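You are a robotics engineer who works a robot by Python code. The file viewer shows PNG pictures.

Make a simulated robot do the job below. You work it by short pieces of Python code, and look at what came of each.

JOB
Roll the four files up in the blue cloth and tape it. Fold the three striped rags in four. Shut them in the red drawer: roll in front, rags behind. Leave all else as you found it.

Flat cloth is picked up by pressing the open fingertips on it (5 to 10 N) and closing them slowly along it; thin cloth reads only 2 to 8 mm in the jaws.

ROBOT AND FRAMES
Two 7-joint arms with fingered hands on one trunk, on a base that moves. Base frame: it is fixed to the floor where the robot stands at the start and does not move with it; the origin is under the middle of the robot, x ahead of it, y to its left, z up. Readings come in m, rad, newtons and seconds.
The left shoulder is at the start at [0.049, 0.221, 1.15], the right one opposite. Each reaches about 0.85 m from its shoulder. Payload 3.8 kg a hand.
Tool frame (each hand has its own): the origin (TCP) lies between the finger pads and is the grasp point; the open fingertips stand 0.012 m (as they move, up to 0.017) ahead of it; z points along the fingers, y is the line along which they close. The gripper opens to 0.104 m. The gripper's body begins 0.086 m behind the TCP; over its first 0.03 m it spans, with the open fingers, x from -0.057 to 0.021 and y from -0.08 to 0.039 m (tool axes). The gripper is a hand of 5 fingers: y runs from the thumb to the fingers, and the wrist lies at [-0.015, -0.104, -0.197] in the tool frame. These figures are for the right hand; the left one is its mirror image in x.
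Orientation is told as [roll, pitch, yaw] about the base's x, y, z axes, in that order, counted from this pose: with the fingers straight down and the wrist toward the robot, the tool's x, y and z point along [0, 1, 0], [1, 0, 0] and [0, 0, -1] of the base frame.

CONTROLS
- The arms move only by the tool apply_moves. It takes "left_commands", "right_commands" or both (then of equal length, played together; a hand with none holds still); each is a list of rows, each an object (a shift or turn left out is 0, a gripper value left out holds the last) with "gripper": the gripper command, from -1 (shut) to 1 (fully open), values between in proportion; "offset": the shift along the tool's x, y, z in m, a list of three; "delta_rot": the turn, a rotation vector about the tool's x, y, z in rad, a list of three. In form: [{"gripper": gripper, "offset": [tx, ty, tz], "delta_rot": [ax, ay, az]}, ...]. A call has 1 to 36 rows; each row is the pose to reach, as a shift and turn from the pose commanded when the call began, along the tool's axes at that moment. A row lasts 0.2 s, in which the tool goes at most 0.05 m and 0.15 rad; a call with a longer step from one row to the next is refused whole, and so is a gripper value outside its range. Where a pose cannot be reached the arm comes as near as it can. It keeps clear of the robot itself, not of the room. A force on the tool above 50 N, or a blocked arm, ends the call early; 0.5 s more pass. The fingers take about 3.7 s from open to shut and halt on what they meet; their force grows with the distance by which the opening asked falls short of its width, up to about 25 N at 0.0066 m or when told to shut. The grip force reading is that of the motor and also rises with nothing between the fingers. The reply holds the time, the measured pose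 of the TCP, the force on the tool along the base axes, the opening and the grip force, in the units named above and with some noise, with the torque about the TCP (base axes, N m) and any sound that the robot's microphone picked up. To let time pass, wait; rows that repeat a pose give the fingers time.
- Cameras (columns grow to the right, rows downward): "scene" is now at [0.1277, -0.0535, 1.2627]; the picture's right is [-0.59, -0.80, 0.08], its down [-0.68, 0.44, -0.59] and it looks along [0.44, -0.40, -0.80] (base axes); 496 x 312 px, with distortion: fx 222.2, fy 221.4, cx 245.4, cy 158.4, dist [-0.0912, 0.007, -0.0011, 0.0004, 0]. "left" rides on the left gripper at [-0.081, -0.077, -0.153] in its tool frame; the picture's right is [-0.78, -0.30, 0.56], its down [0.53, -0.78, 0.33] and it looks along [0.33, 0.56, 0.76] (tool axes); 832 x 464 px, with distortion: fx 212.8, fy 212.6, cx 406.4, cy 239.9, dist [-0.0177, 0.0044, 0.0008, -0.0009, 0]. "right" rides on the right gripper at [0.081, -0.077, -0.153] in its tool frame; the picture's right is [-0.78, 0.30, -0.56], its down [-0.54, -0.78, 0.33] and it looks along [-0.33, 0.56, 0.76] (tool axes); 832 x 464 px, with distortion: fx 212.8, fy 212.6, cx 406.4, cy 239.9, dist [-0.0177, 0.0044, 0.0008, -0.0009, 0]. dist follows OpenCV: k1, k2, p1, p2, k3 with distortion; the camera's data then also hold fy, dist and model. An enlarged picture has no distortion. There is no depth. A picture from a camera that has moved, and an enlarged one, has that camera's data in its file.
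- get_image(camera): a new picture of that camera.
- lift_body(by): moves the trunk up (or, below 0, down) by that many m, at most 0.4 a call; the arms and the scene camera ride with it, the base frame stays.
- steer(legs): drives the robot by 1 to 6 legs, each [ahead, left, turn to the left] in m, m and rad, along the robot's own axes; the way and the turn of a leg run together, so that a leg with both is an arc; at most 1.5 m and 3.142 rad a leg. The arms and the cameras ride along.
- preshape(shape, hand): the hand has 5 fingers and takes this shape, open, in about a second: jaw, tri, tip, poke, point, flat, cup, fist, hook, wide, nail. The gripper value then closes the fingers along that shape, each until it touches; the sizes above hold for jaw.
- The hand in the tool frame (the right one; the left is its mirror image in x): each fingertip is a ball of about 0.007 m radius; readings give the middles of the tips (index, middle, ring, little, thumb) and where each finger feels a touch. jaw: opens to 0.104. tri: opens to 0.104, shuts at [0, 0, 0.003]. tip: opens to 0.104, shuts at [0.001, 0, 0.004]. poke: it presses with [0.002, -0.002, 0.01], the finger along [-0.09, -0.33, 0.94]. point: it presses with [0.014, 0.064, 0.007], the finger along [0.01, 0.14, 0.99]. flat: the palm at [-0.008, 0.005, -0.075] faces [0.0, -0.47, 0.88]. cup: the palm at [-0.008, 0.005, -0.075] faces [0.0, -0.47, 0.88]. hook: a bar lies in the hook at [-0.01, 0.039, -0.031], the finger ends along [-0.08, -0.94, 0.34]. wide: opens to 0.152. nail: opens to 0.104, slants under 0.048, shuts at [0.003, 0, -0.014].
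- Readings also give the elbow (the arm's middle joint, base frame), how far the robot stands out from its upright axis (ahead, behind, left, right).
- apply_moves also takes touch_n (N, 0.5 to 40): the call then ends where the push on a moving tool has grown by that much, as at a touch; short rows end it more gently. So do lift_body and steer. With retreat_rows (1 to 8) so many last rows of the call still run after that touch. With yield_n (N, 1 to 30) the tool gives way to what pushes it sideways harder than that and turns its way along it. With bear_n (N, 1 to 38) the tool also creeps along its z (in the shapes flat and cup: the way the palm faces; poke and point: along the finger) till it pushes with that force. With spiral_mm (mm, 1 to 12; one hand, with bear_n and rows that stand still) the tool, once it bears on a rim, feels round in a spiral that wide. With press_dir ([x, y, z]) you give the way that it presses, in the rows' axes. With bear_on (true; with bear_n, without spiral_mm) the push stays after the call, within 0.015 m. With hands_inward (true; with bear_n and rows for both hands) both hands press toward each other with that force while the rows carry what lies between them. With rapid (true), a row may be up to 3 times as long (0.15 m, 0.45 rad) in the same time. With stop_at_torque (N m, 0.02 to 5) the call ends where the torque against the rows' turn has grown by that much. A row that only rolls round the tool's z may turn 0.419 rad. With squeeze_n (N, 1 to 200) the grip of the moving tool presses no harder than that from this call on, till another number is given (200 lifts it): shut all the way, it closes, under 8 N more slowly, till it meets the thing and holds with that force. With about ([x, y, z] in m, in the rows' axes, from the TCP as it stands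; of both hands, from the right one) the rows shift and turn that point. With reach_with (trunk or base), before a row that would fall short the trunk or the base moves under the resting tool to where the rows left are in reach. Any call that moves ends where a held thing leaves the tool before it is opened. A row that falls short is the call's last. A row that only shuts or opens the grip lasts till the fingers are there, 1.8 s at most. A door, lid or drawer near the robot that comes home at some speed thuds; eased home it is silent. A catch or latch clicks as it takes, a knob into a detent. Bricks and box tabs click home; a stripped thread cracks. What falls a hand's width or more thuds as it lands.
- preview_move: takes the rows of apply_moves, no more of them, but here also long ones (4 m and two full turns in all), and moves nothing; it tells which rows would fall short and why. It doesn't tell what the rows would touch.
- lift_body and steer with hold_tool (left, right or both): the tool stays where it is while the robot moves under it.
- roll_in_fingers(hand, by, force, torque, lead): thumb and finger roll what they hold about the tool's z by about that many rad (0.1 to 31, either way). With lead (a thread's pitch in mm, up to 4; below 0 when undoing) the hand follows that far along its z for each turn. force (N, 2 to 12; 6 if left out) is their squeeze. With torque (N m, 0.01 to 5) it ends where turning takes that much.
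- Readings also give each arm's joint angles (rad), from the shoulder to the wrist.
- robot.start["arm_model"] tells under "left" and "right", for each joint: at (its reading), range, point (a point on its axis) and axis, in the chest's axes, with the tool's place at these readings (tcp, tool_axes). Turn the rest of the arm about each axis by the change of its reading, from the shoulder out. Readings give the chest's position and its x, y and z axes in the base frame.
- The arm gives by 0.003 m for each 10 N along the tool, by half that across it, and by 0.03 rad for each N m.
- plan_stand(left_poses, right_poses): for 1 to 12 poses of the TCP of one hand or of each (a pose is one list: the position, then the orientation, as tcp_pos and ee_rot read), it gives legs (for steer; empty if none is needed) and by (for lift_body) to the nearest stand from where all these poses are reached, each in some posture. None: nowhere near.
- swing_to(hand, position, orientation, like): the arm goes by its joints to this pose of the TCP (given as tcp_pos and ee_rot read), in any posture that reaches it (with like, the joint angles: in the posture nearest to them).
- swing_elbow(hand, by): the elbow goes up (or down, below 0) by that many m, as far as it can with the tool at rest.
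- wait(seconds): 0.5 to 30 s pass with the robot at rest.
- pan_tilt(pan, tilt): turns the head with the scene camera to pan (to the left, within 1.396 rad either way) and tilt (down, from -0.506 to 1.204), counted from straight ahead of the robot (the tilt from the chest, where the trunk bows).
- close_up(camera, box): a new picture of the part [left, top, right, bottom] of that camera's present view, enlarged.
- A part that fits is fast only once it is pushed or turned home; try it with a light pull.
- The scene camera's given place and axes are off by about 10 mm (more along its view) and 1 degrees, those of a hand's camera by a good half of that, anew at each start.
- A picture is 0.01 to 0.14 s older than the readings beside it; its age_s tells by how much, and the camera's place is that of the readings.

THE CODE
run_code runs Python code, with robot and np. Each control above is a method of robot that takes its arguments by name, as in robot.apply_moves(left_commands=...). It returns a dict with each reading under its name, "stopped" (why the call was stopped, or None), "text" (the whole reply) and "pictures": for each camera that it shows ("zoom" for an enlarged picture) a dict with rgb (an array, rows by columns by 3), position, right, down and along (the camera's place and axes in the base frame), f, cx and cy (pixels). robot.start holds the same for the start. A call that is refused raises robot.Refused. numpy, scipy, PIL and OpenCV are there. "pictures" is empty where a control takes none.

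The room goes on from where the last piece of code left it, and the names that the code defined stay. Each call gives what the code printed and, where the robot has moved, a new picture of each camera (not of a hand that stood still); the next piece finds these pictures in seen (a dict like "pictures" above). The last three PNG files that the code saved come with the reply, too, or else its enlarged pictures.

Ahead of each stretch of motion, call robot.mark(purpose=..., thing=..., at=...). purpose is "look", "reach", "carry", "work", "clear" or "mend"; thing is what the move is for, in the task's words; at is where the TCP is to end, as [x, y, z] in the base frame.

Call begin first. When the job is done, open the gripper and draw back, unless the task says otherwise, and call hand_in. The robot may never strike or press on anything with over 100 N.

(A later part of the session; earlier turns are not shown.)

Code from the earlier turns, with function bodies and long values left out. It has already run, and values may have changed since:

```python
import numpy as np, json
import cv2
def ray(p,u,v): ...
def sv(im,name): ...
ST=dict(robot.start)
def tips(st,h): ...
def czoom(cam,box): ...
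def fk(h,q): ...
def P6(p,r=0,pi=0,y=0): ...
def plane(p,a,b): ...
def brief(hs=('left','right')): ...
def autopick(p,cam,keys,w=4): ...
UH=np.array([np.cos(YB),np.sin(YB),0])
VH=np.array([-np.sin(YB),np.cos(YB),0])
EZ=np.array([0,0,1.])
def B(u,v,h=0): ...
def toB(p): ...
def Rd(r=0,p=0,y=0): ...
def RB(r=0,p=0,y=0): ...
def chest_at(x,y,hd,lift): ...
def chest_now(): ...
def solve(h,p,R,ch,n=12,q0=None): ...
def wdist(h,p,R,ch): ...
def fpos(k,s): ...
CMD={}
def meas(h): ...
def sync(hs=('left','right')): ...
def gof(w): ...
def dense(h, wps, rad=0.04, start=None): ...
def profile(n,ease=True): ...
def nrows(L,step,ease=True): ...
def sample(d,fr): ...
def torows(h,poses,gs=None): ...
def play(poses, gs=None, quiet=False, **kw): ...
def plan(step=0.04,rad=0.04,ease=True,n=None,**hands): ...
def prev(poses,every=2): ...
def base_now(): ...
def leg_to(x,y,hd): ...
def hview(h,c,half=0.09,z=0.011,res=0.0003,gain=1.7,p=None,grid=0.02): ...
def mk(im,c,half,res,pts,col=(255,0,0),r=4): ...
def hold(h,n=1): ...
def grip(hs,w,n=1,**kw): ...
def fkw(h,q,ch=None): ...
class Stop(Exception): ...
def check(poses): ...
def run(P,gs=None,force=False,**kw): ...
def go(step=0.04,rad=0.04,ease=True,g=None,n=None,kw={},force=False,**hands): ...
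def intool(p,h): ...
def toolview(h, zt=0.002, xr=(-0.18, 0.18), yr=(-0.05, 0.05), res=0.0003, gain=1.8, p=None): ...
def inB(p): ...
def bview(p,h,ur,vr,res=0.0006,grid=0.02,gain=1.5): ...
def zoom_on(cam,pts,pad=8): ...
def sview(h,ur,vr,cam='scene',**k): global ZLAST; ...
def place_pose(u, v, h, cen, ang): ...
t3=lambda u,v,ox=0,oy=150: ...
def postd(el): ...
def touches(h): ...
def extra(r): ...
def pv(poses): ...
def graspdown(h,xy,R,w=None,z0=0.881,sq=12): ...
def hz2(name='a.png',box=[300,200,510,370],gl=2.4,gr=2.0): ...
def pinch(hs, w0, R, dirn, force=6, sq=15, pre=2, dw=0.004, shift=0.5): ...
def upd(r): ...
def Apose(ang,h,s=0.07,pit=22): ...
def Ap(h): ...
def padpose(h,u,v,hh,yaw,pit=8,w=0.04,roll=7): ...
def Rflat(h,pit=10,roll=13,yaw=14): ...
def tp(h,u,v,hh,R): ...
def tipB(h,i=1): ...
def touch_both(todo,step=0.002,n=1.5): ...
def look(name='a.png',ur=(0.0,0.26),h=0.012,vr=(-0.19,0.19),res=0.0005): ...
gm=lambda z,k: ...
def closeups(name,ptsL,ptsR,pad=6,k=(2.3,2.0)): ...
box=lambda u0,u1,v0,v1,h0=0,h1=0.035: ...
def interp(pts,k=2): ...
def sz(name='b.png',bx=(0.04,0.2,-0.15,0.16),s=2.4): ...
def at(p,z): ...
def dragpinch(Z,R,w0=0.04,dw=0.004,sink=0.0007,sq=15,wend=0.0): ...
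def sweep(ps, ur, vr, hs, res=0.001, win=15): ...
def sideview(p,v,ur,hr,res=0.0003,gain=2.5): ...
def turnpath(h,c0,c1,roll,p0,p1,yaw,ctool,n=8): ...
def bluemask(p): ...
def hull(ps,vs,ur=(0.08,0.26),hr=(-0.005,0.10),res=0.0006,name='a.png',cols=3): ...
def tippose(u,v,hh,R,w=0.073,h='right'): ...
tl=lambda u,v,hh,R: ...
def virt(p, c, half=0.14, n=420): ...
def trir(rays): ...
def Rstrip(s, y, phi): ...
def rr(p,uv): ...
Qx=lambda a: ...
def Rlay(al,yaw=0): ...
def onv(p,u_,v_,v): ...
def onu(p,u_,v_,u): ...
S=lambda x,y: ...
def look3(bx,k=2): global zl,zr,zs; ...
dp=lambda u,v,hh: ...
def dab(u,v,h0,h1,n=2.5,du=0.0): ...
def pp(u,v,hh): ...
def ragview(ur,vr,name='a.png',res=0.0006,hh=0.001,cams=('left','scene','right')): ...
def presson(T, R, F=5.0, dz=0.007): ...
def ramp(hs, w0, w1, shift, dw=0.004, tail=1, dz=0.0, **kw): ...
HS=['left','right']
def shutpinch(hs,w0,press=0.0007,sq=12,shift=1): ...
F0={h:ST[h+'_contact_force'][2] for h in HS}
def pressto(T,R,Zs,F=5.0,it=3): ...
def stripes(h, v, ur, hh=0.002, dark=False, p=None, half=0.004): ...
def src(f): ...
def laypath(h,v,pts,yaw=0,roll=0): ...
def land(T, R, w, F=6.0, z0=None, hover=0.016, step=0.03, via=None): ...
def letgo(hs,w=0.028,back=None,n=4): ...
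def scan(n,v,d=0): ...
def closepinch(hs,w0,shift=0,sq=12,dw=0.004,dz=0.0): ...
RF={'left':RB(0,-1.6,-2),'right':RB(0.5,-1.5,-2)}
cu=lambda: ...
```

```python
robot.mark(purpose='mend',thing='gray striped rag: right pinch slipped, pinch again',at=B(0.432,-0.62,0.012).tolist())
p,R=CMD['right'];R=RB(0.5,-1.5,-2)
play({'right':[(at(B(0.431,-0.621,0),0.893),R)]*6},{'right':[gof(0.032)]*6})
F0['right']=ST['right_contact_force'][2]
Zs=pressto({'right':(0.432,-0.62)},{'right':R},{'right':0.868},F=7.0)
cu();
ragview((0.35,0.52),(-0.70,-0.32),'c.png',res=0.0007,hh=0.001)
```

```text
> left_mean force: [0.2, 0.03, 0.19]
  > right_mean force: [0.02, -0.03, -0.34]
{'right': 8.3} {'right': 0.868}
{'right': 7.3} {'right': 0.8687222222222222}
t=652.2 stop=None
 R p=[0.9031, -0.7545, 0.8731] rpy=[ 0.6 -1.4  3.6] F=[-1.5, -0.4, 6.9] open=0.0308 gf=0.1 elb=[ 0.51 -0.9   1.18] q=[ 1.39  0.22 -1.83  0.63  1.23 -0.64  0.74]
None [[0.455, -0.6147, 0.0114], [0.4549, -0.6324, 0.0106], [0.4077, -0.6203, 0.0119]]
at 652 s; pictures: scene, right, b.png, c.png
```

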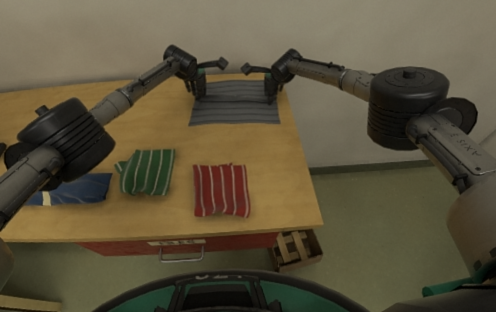

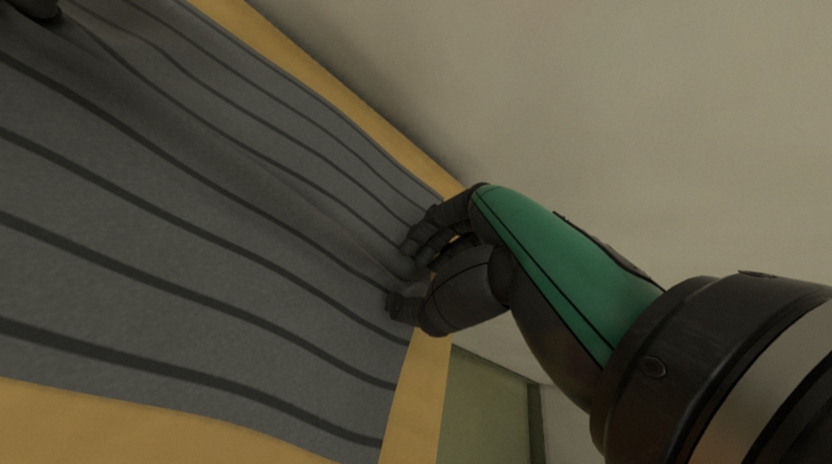

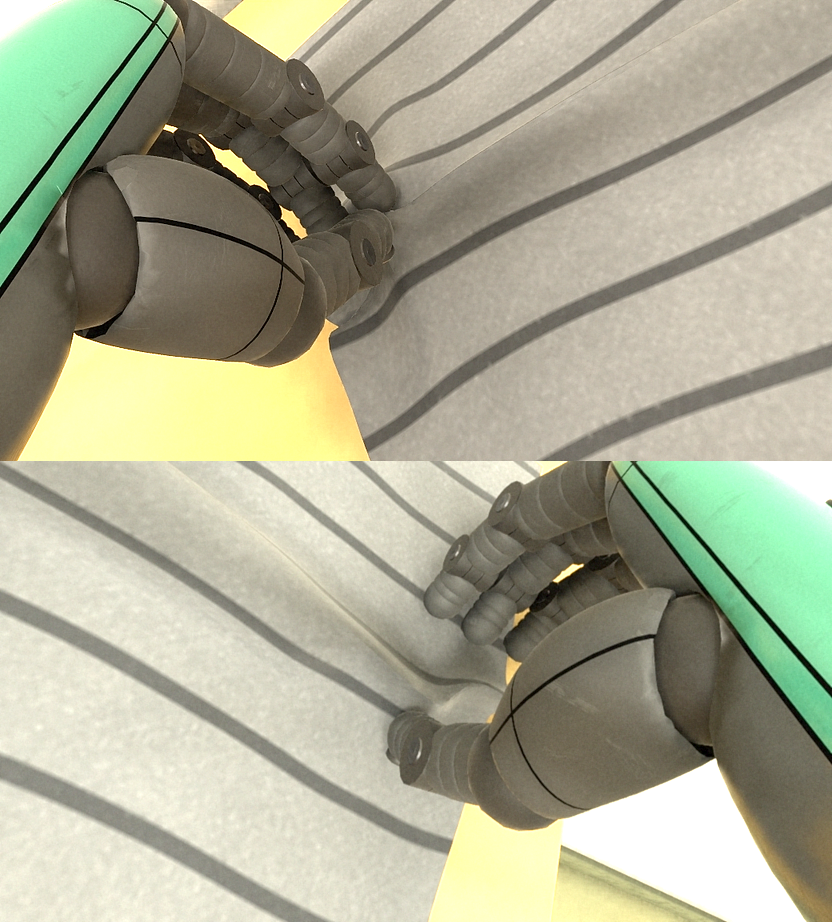

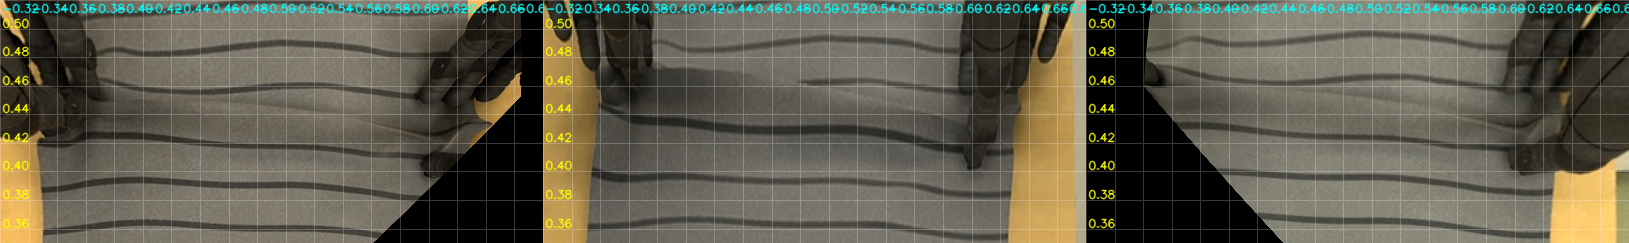

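```python
robot.mark(purpose='work',thing='gray striped rag: first fold, pinch and lift its centre line',at=B(0.43,-0.507,0.045).tolist())
closepinch(['right'],0.031,dw=0.0035,dz=-0.001)
r=go(step=0.006,left=[(at(CMD['left'][0],0.902),CMD['left'][1])],right=[(at(CMD['right'][0],0.904),CMD['right'][1])])
brief()
for h in HS: print(ST[h+'_touch'], np.round((tips(ST,h)[[0,1,4]]-np.array(ST[h+'_tcp_pos']))@meas(h)[1],4).tolist())
bx=[B(u,v,h) for u in (0.31,0.55) for v in (-0.68,-0.34) for h in (0,0.06)]
look3(bx)
```

```text
> left_mean force: [0.27, -0.2, 0.26]
  > right_mean force: [0.77, -0.03, 4.7]
t=655.2 stop=None
 R p=[0.9037, -0.7539, 0.8708] rpy=[ 0.6 -1.8  3.6] F=[0.8, 0.0, 4.8] open=0.0112 gf=11.6 elb=[ 0.51 -0.9   1.18] q=[ 1.38  0.22 -1.83  0.63  1.22 -0.62  0.76]
None [[0.0059, 0.0113, 0.0023], [-0.0112, 0.0101, 0.0035], [-0.0001, -0.0035, 0.0003]]
t=657.2 stop=None
 L p=[0.884, -0.5243, 0.9016] rpy=[ 0.  -1.6  3.4] F=[0.1, -0.3, 0.0] open=0.0061 gf=11.8 elb=[ 0.46 -0.42  1.15] q=[ 1.22  0.1  -1.14  0.61  0.69 -0.85  0.57]
 R p=[0.9022, -0.7539, 0.9043] rpy=[ 0.5 -1.6  3.6] F=[0.2, 0.1, -0.3] open=0.0048 gf=12.2 elb=[ 0.52 -0.92  1.2 ] q=[ 1.45  0.29 -1.82  0.77  1.19 -0.7   0.8 ]
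None [[-0.0057, 0.0087, 0.0045], [0.011, 0.0074, 0.0016], [-0.0006, -0.003, 0.0001]]
None [[0.0055, 0.0095, 0.0042], [-0.0113, 0.0093, 0.0037], [0.0006, -0.0022, 0.0014]]
at 657 s; pictures: scene, right, left, a.png, b.png
```

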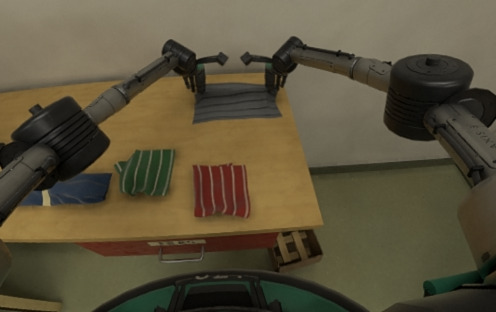

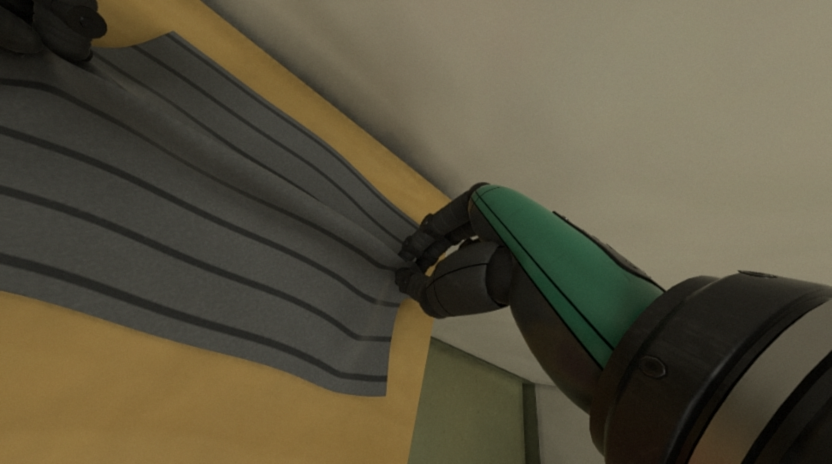

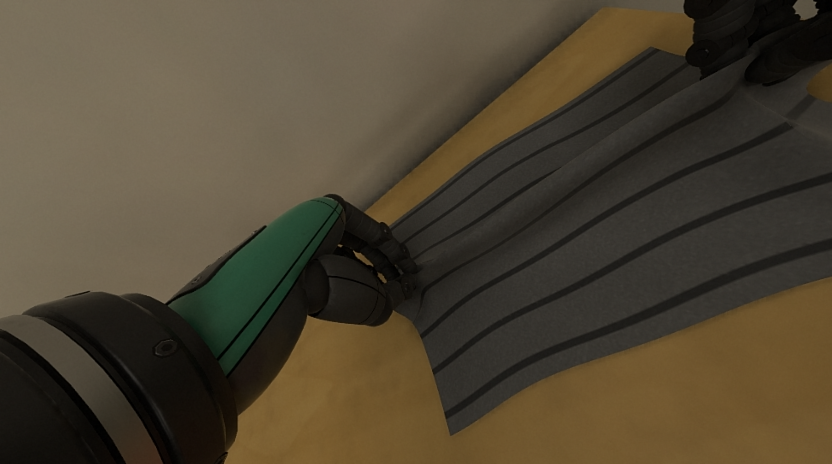

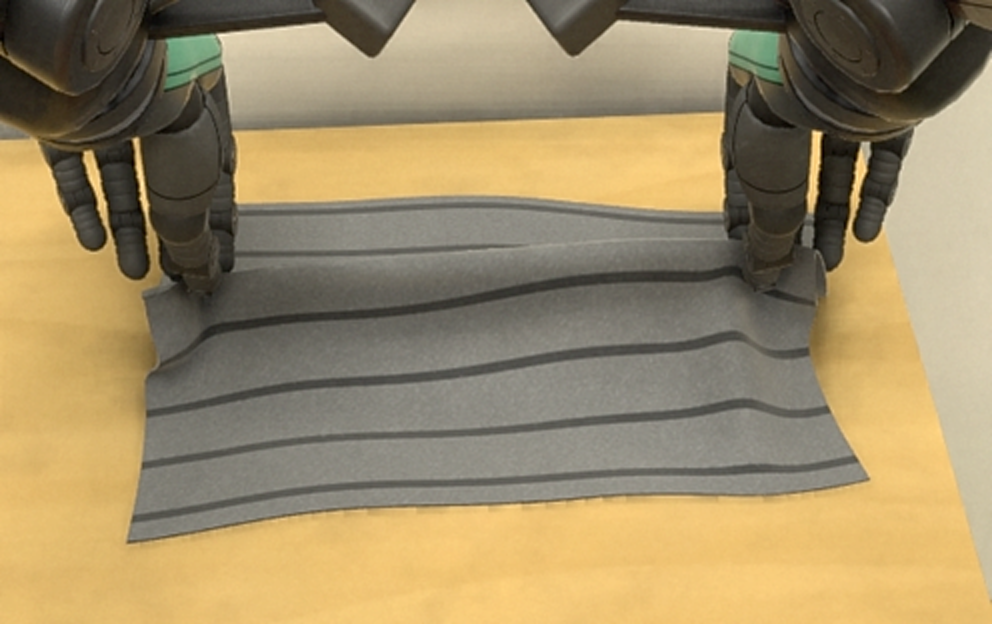

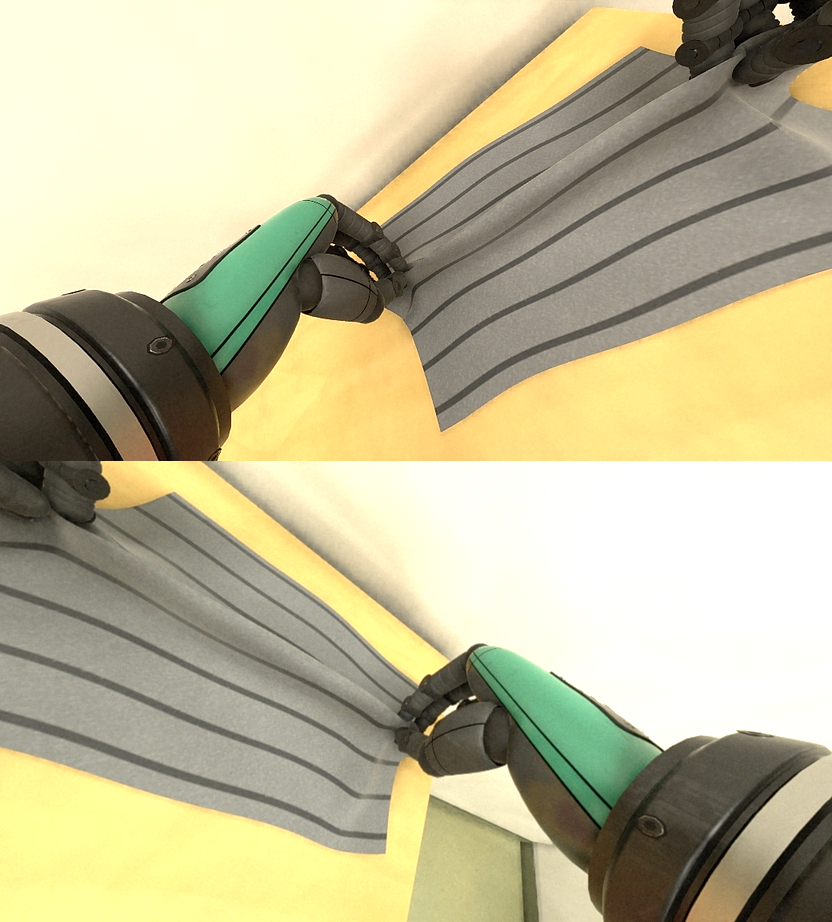

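```python
robot.mark(purpose='work',thing='gray striped rag: first fold, lift till both halves hang',at=B(0.42,-0.505,0.15).tolist())
pL,RL=CMD['left'];pR,RR=CMD['right'];print(toB(pL),toB(pR))
PL=[(pL+EZ*0.06,RL),(B(0.425,-0.389,0.15),RB(0,-6,0))]
PR=[(pR+EZ*0.055,RR),(B(0.425,-0.62,0.145),RB(0,-6,0))]
r=go(step=0.015,left=PL,right=PR)
brief()
bx=[B(u,v,h) for u in (0.36,0.49) for v in (-0.68,-0.34) for h in (0,0.16)]
look3(bx)
```

```text
[ 0.4341 -0.3891  0.044 ] [ 0.432 -0.62   0.046]
t=659.6 stop=None
 L p=[0.8743, -0.5246, 1.0078] rpy=[ 0.  -6.1  5.5] F=[0.1, -0.4, -0.1] open=0.0049 gf=12.2 elb=[ 0.46 -0.37  1.17] q=[ 1.28  0.29 -1.13  1.04  0.63 -1.1   0.75]
 R p=[0.8955, -0.7552, 1.0029] rpy=[ 0.1 -5.8  5.4] F=[-0.1, 0.1, -0.4] open=0.0044 gf=11.9 elb=[ 0.51 -0.97  1.25] q=[ 1.64  0.46 -1.83  1.1   1.12 -0.8   0.91]
at 662 s; pictures: scene, right, left, a.png, b.png
```

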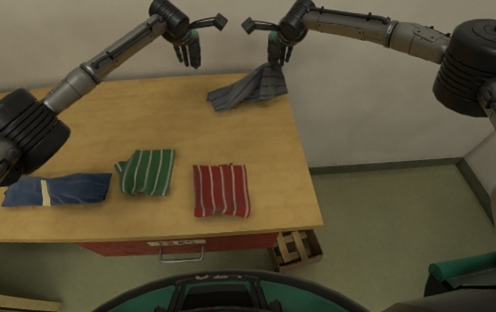

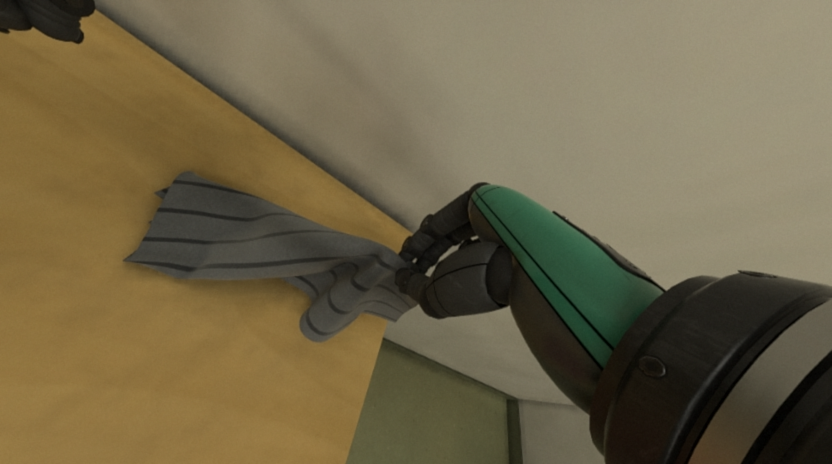

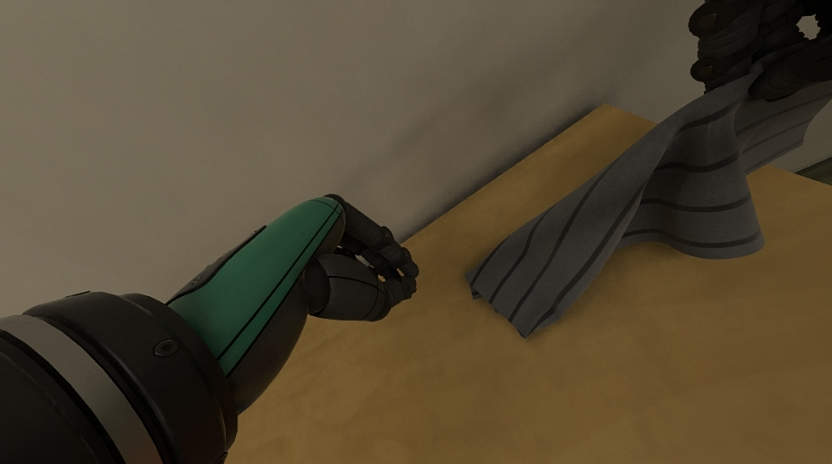

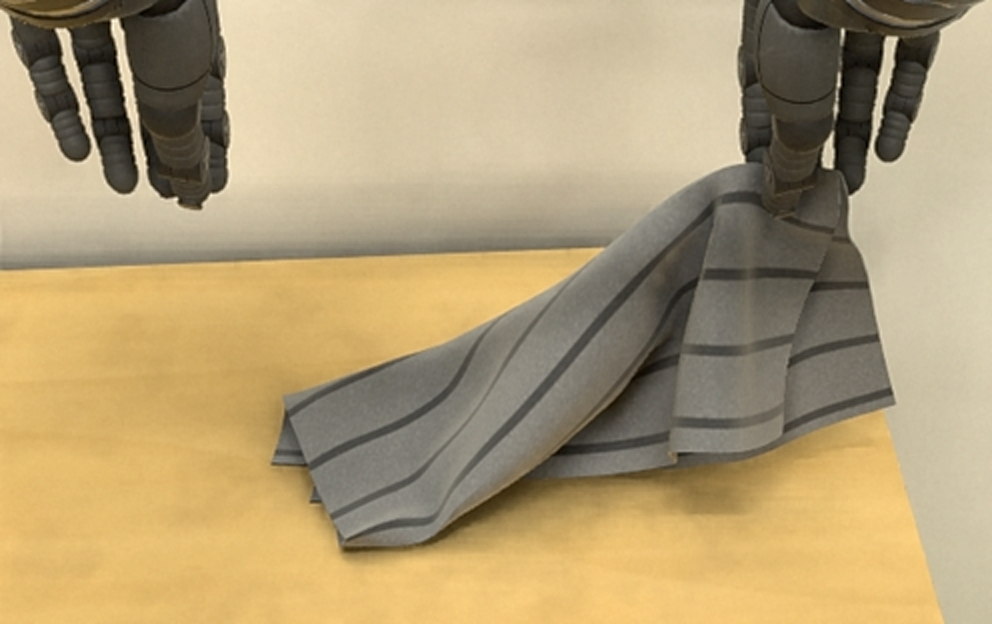

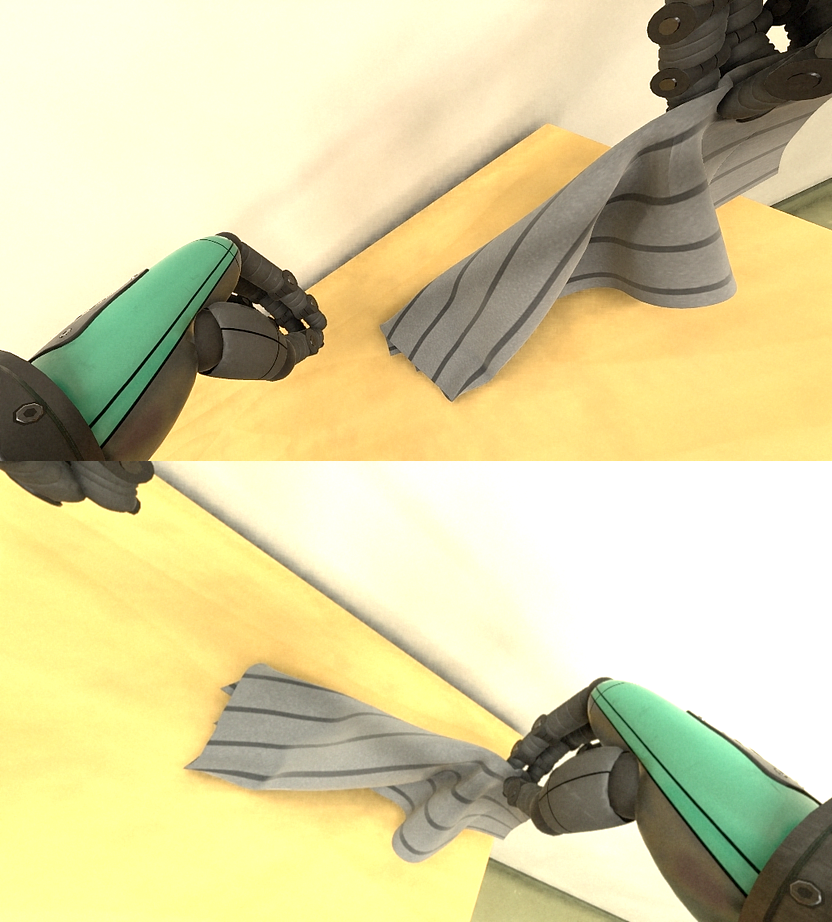

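```python
robot.mark(purpose='mend',thing='gray striped rag: hang it free to regrip its centre crease',at=B(0.33,-0.56,0.31).tolist())
pL,RL=CMD['left'];pR,RR=CMD['right']
P=plan(step=0.02,left=[(B(0.36,-0.30,0.15),RB(-25,-6,0)),(B(0.32,-0.29,0.13),RB(-55,-6,0))],right=[(B(0.415,-0.59,0.22),RB(0,-6,0)),(B(0.39,-0.56,0.30),RB(-5,-8,0)),(B(0.33,-0.56,0.315),RB(-10,-10,0))])
n=len(P['left']);r=run(P,{'left':[gof(0.04)]*n})
brief()
bx=[B(u,v,h) for u in (0.26,0.40) for v in (-0.66,-0.40) for h in (0,0.32)]
look3(bx)
```

```text
t=665.8 stop=None
 L p=[0.7609, -0.4361, 0.9873] rpy=[-55.1  -6.    5.6] F=[0.4, 0.1, 0.2] open=0.0399 gf=0.0 elb=[ 0.3  -0.24  1.09] q=[ 0.62  0.83 -0.62  1.43  1.79 -0.63  0.15]
 R p=[0.7958, -0.7044, 1.1732] rpy=[-10.  -10.    5.4] F=[-0.1, -0.3, -0.6] open=0.0044 gf=11.9 elb=[ 0.49 -0.98  1.35] q=[ 2.01  0.49 -1.81  1.58  1.1  -1.28  1.13]
at 668 s; pictures: scene, right, left, a.png, b.png
```

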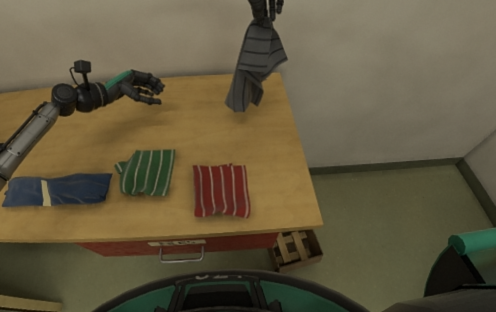

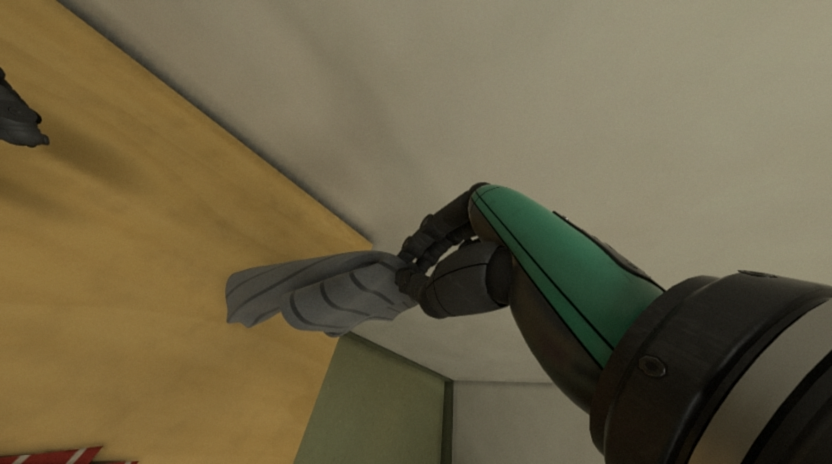

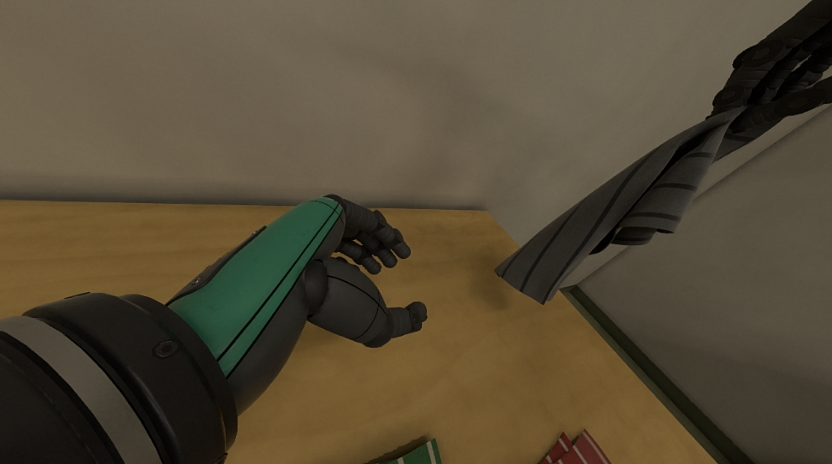

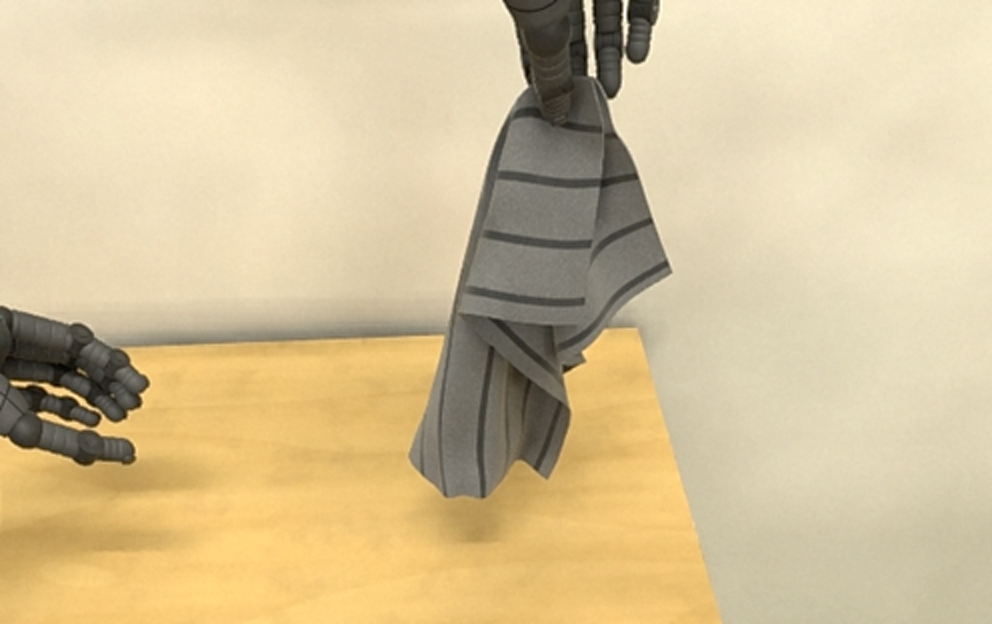

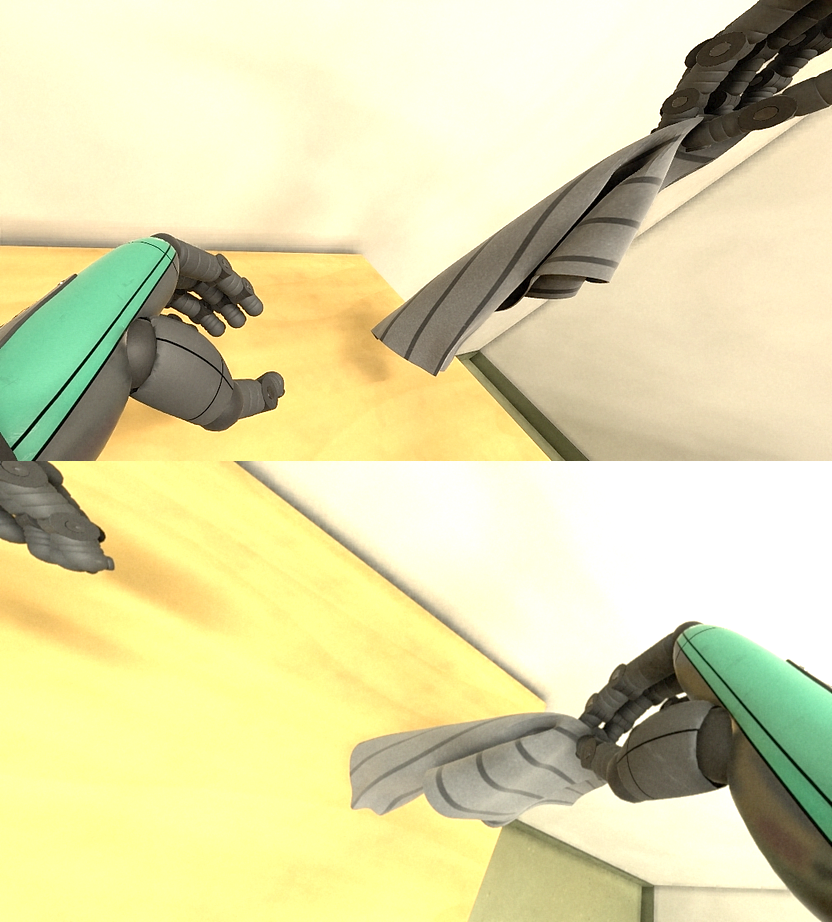

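```python
bx=[B(u,v,h) for u in (0.29,0.42) for v in (-0.60,-0.48) for h in (0.03,0.32)]
zs=zoom_on('scene',bx,2);zl=zoom_on('left',bx,2)
zr=czoom('right',[210,230,430,350])
sv(cv2.resize(gm(zs,2.2),None,fx=2.5,fy=2.5,interpolation=cv2.INTER_CUBIC),'a.png');sv(cv2.resize(gm(zl,2.6),None,fx=1.6,fy=1.6,interpolation=cv2.INTER_CUBIC),'b.png');sv(cv2.resize(gm(zr,2.0),None,fx=1.6,fy=1.6,interpolation=cv2.INTER_CUBIC),'c.png')
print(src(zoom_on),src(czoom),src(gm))
```

```text
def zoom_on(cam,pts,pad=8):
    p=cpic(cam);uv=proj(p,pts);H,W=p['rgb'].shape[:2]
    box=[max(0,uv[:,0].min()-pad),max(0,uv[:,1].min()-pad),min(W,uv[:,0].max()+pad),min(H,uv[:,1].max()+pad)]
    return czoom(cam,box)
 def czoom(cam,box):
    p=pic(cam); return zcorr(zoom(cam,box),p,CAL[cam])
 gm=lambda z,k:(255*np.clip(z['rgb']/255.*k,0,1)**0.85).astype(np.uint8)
at 668 s; pictures: a.png, b.png, c.png
```

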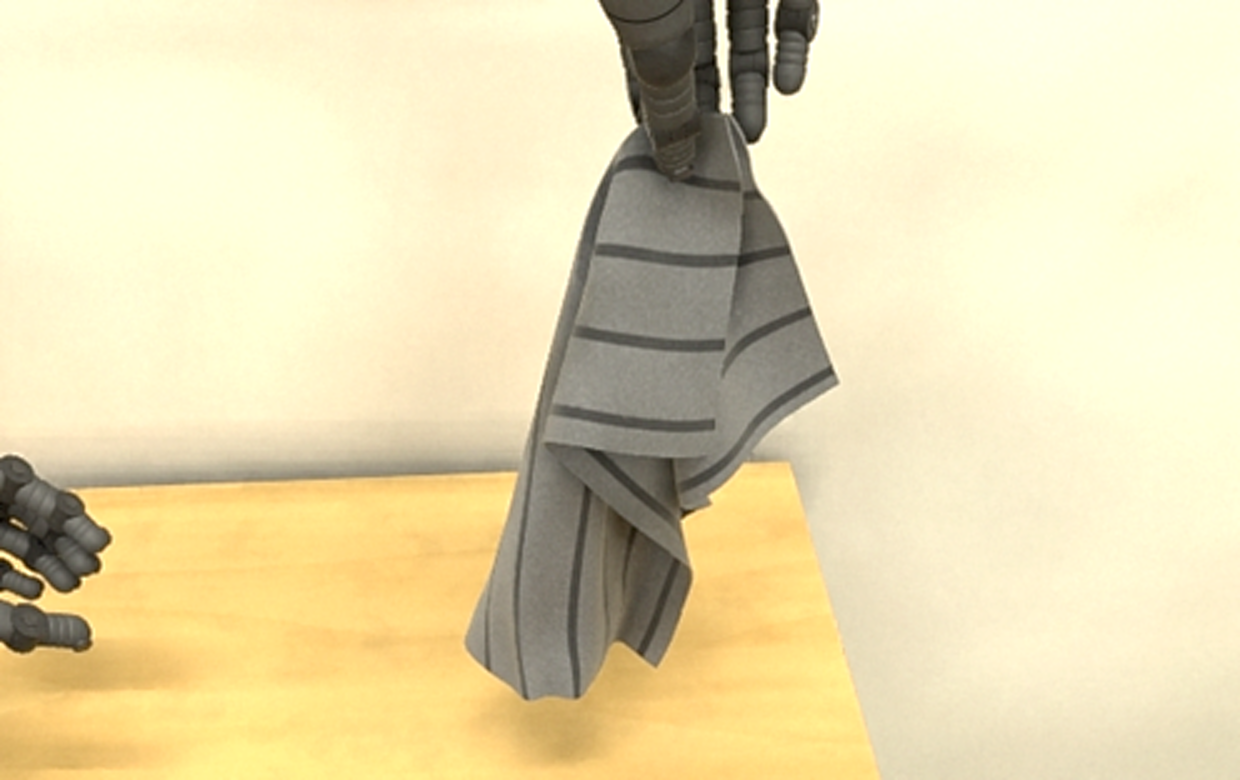

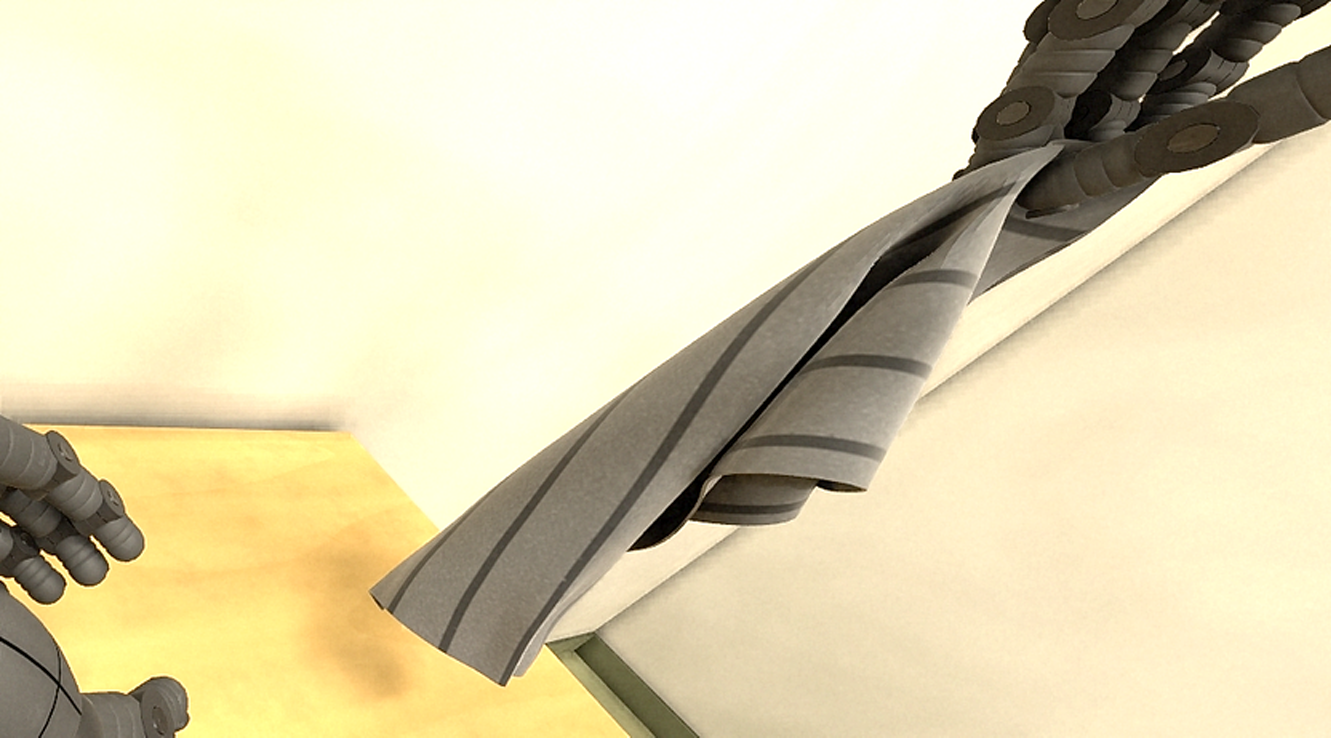

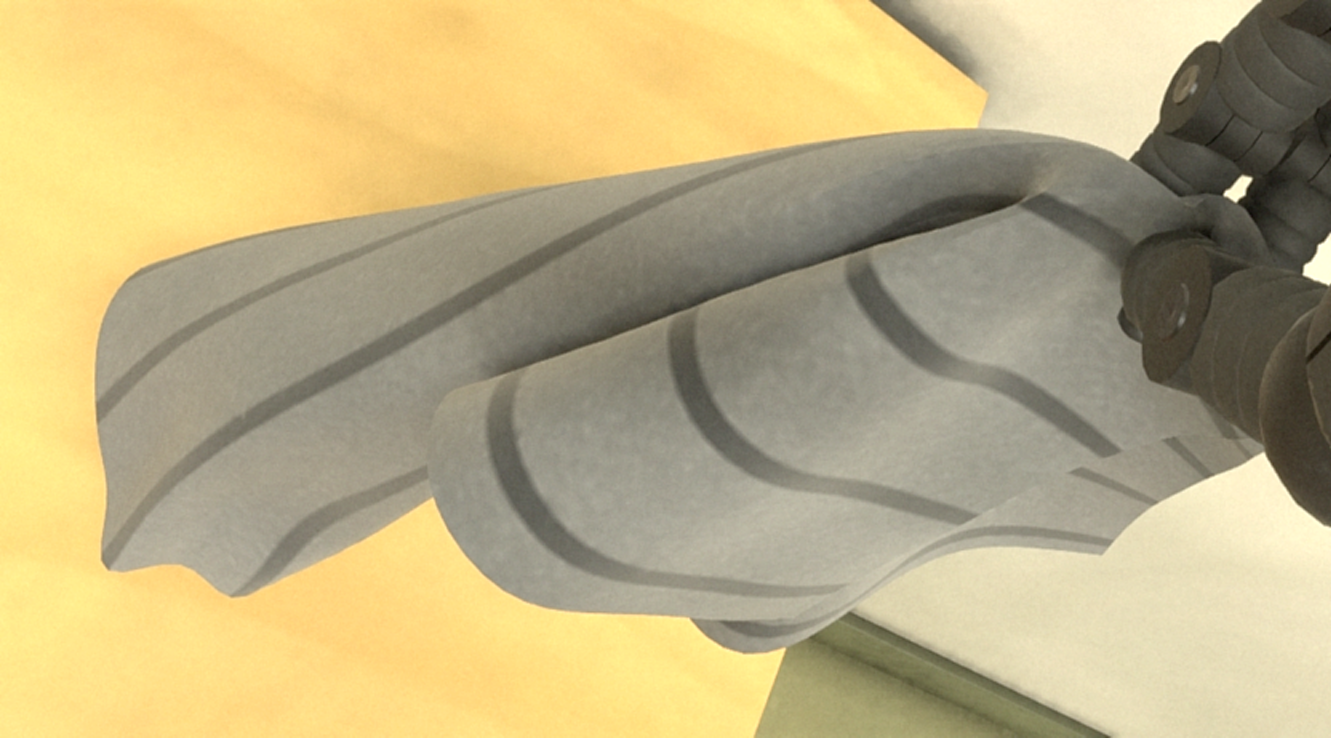

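```python
def T3(s=None,l=None,r=None):
    rs=[]
    if s: rs.append(ray(zs,s[0]/2.5,s[1]/2.5))
    if l: rs.append(ray(zl,l[0]/1.6,l[1]/1.6))
    if r: rs.append(ray(zr,r[0]/1.6,r[1]/1.6))
    x,e=trir(rs);return np.round(toB(x),4),e
print('5',T3((525,697),(505,684),(104,566)))
print('6',T3((489,670),(441,651),(98,420)))
print('4',T3((578,695),None,(234,596)),T3((578,695),(525,676),(234,596)))
print('7',T3((466,645),(388,612)))
# stripe 5 higher up: intersect left ray with the plane of the scene line
def online(l,s0,s1):
    o,d0=ray(zs,s0[0]/2.5,s0[1]/2.5);_,d1=ray(zs,s1[0]/2.5,s1[1]/2.5);n=np.cross(d0,d1)
    ol,dl=ray(zl,l[0]/1.6,l[1]/1.6);return np.round(toB(ol+dl*((o-ol)@n)/(dl@n)),4)
print('5 up',online((562,592),(517,630),(518,560)),online((630,495),(518,560),(524,490)))
print('6 up',online((500,548),(485,640),(489,590)))
ch=chest_now()
def Rzy(z,y):
    z=np.array(z,float);z/=np.linalg.norm(z);y=np.array(y,float);y-=z*(y@z);y/=np.linalg.norm(y)
    M=np.stack([np.cross(y,z),y,z],1);return np.stack([UH,VH,EZ],1)@M
for z in ((0.7,-0.7,0),(0.65,-0.65,-0.35),(0.55,-0.75,-0.3)):
    R=Rzy(z,(0.7,0.7,0));s=solve('left',B(0.34,-0.53,0.09),R,ch,q0=ST['left_joint angles'])
    print(z,[(round(a,2),np.round(q,2).tolist()) for a,q,e in s[:3]])
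```

```text
5 (array([ 0.29  , -0.4975,  0.0807]), [0.0013, 0.0023, 0.0025])
6 (array([ 0.3149, -0.4799,  0.076 ]), [0.0016, 0.0026, 0.0023])
4 (array([ 0.2968, -0.5232,  0.0742]), [0.0022, 0.0022]) (array([ 0.2937, -0.5229,  0.0763]), [0.0024, 0.0032, 0.0033])
7 (array([ 0.3413, -0.4694,  0.071 ]), [0.0003, 0.0003])
5 up [ 0.3039 -0.4973  0.1332] [ 0.3179 -0.5024  0.1801]
6 up [ 0.3317 -0.4858  0.1325]
(0.7, -0.7, 0) [(0.4, [0.37, -0.0, -0.69, 1.24, 1.64, 0.51, 0.15]), (0.31, [0.92, 0.26, -1.58, 1.24, -0.86, -1.01, -2.7]), (0.08, [0.21, -0.33, -0.24, 1.24, 0.87, 0.2, 0.44])]
(0.65, -0.65, -0.35) [(0.34, [0.35, -0.06, -0.58, 1.43, 2.42, 0.65, -0.92]), (0.12, [1.4, 0.23, -2.06, 1.43, -0.1, -1.1, -2.89]), (0.06, [0.21, -0.35, -0.28, 1.43, 2.4, 0.46, -1.32])]
(0.55, -0.75, -0.3) [(0.19, [0.77, 0.35, -1.2, 1.44, 2.68, 0.73, -0.33]), (0.17, [0.82, 0.36, -1.27, 1.44, 2.69, 0.75, -0.27]), (0.13, [0.23, -0.27, -0.26, 1.44, -0.27, -0.4, 1.48])]
at 668 s; pictures: none, as the robot has not moved
```

```python
aa=np.radians(-38);tl=np.radians(12)
av=np.array([np.cos(aa)*np.cos(tl),np.sin(aa)*np.cos(tl),-np.sin(tl)])
RA=Rzy(av,(-np.sin(aa),np.cos(aa),0))
c5=np.array([0.299,-0.497,0.115])
robot.mark(purpose='mend',thing='gray striped rag: regrip the centre crease',at=B(*(c5+0.012*av)).tolist())
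r=go(step=0.025,left=[(B(*(c5-0.07*av+[0,0.01,0])),RA),(B(*(c5+0.012*av)),RA)],g={'left':0.04})
brief()
bx=[B(u,v,h) for u in (0.25,0.37) for v in (-0.56,-0.44) for h in (0.05,0.17)]
look3(bx)
```

```text
t=673.2 stop=None
 L p=[0.7696, -0.6508, 0.9706] rpy=[-78.    0.1  57.4] F=[0.7, -0.2, 0.1] open=0.0399 gf=0.0 elb=[ 0.39 -0.35  1.07] q=[ 0.87  0.38 -1.45  1.59  2.57  1.2  -0.03]
 R p=[0.7952, -0.7049, 1.1727] rpy=[-9.9 -9.9  5.4] F=[-0.1, 0.0, -0.5] open=0.0044 gf=11.6 elb=[ 0.49 -0.98  1.35] q=[ 2.01  0.5  -1.8   1.58  1.1  -1.29  1.13]
at 674 s; pictures: scene, left, a.png, b.png
```

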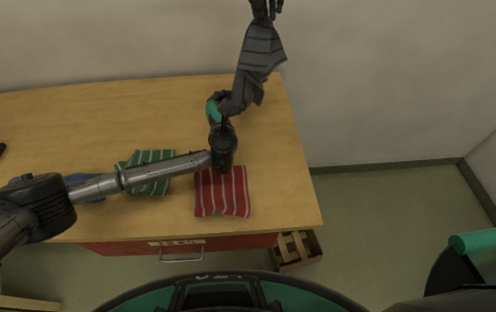

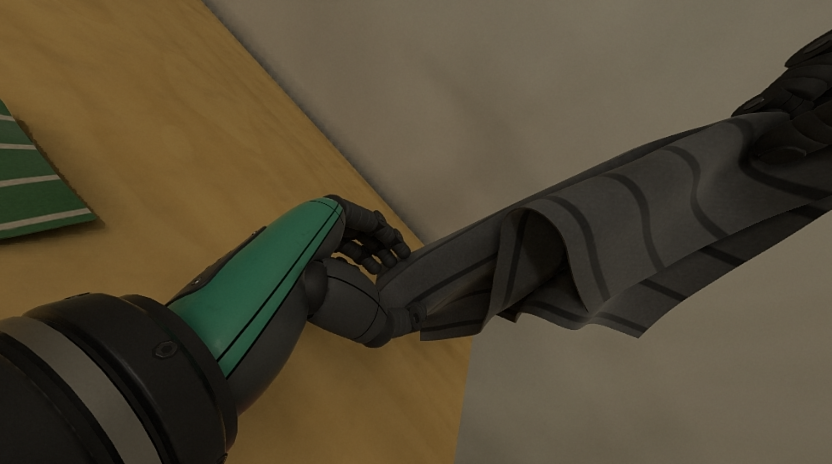

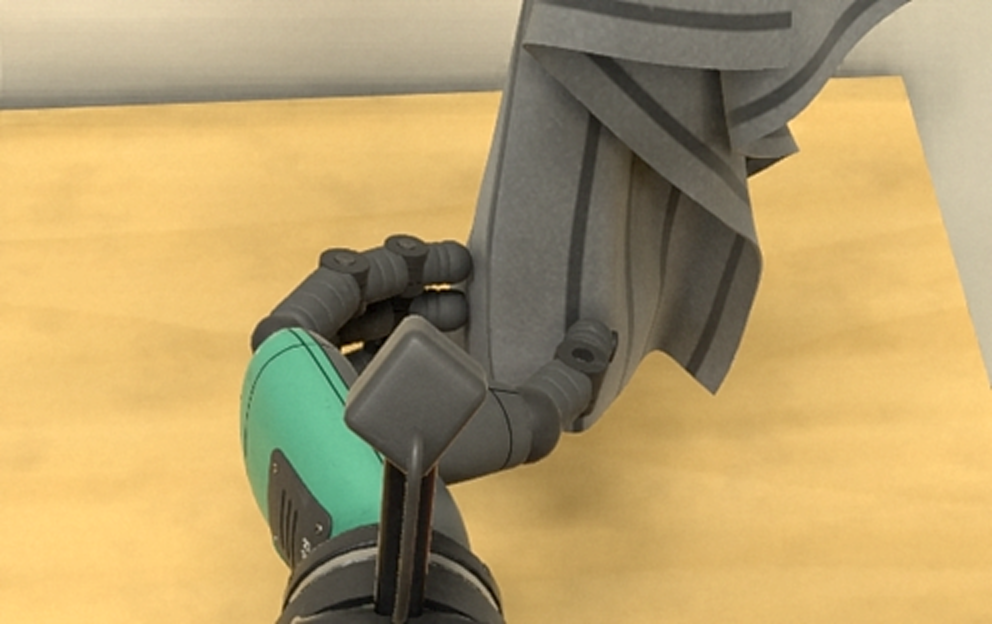

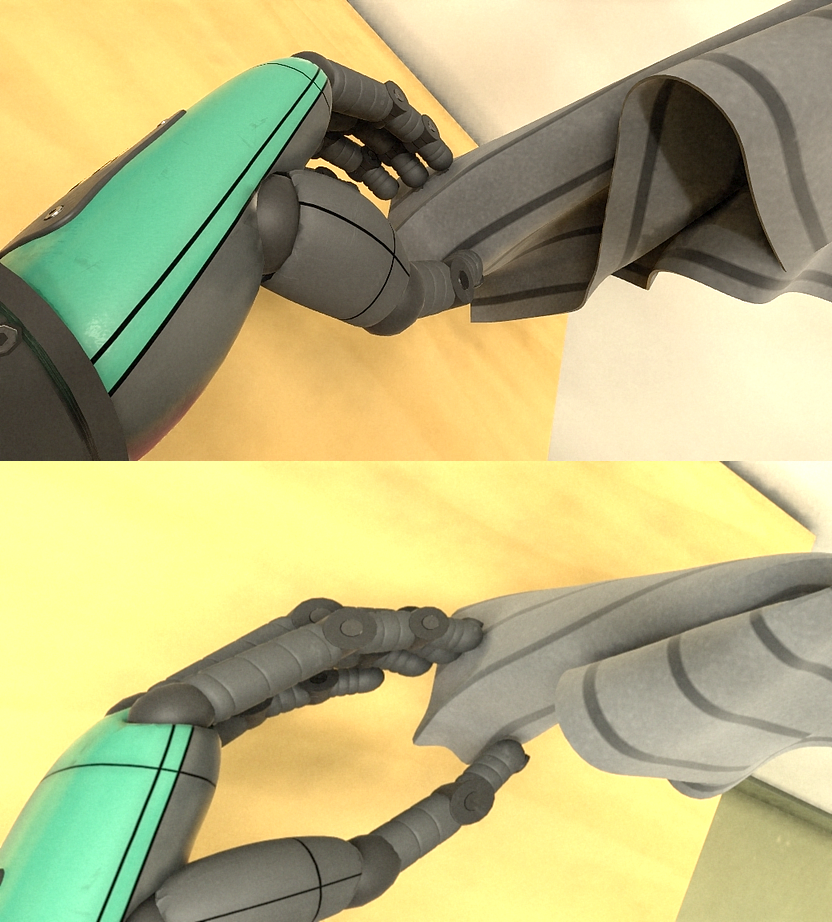

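```python
p,R=CMD['left']
ws=[0.04,0.037,0.033,0.029,0.025,0.021,0.017,0.013,0.009,0.005,0.002,0,0]
adv=[0.005,0.010,0.014,0.018,0.021,0.024,0.026,0.028,0.029,0.03,0.03,0.03,0.03]
r=run({'left':[(p+R[:,2]*a+R[:,1]*0.1*a,R) for a in adv]},{'left':[gof(w) for w in ws]},squeeze_n=12)
brief();print(np.round((tips(ST,'left')[[0,1,4]]-np.array(ST['left_tcp_pos']))@meas('left')[1],4).tolist())
bx=[B(u,v,h) for u in (0.27,0.39) for v in (-0.58,-0.46) for h in (0.05,0.17)]
look3(bx)
```

```text
> left_mean force: [0.63, -0.1, 0.27]
  > right_mean force: [0.0, -0.02, -0.52]
t=677.3 stop=None
 L p=[0.7956, -0.664, 0.964] rpy=[-77.9   0.1  57.4] F=[0.6, -0.1, 0.3] open=0.0088 gf=11.5 elb=[ 0.4  -0.38  1.07] q=[ 0.89  0.29 -1.44  1.44  2.57  1.14 -0.01]
 R p=[0.7952, -0.7049, 1.1727] rpy=[-9.9 -9.9  5.4] F=[0.1, 0.0, -0.6] open=0.0044 gf=10.8 elb=[ 0.49 -0.98  1.35] q=[ 2.01  0.5  -1.8   1.58  1.1  -1.29  1.13]
[[-0.0047, 0.0105, 0.004], [0.011, 0.0097, 0.0032], [-0.0019, -0.0037, 0.0002]]
at 679 s; pictures: scene, left, a.png, b.png
```

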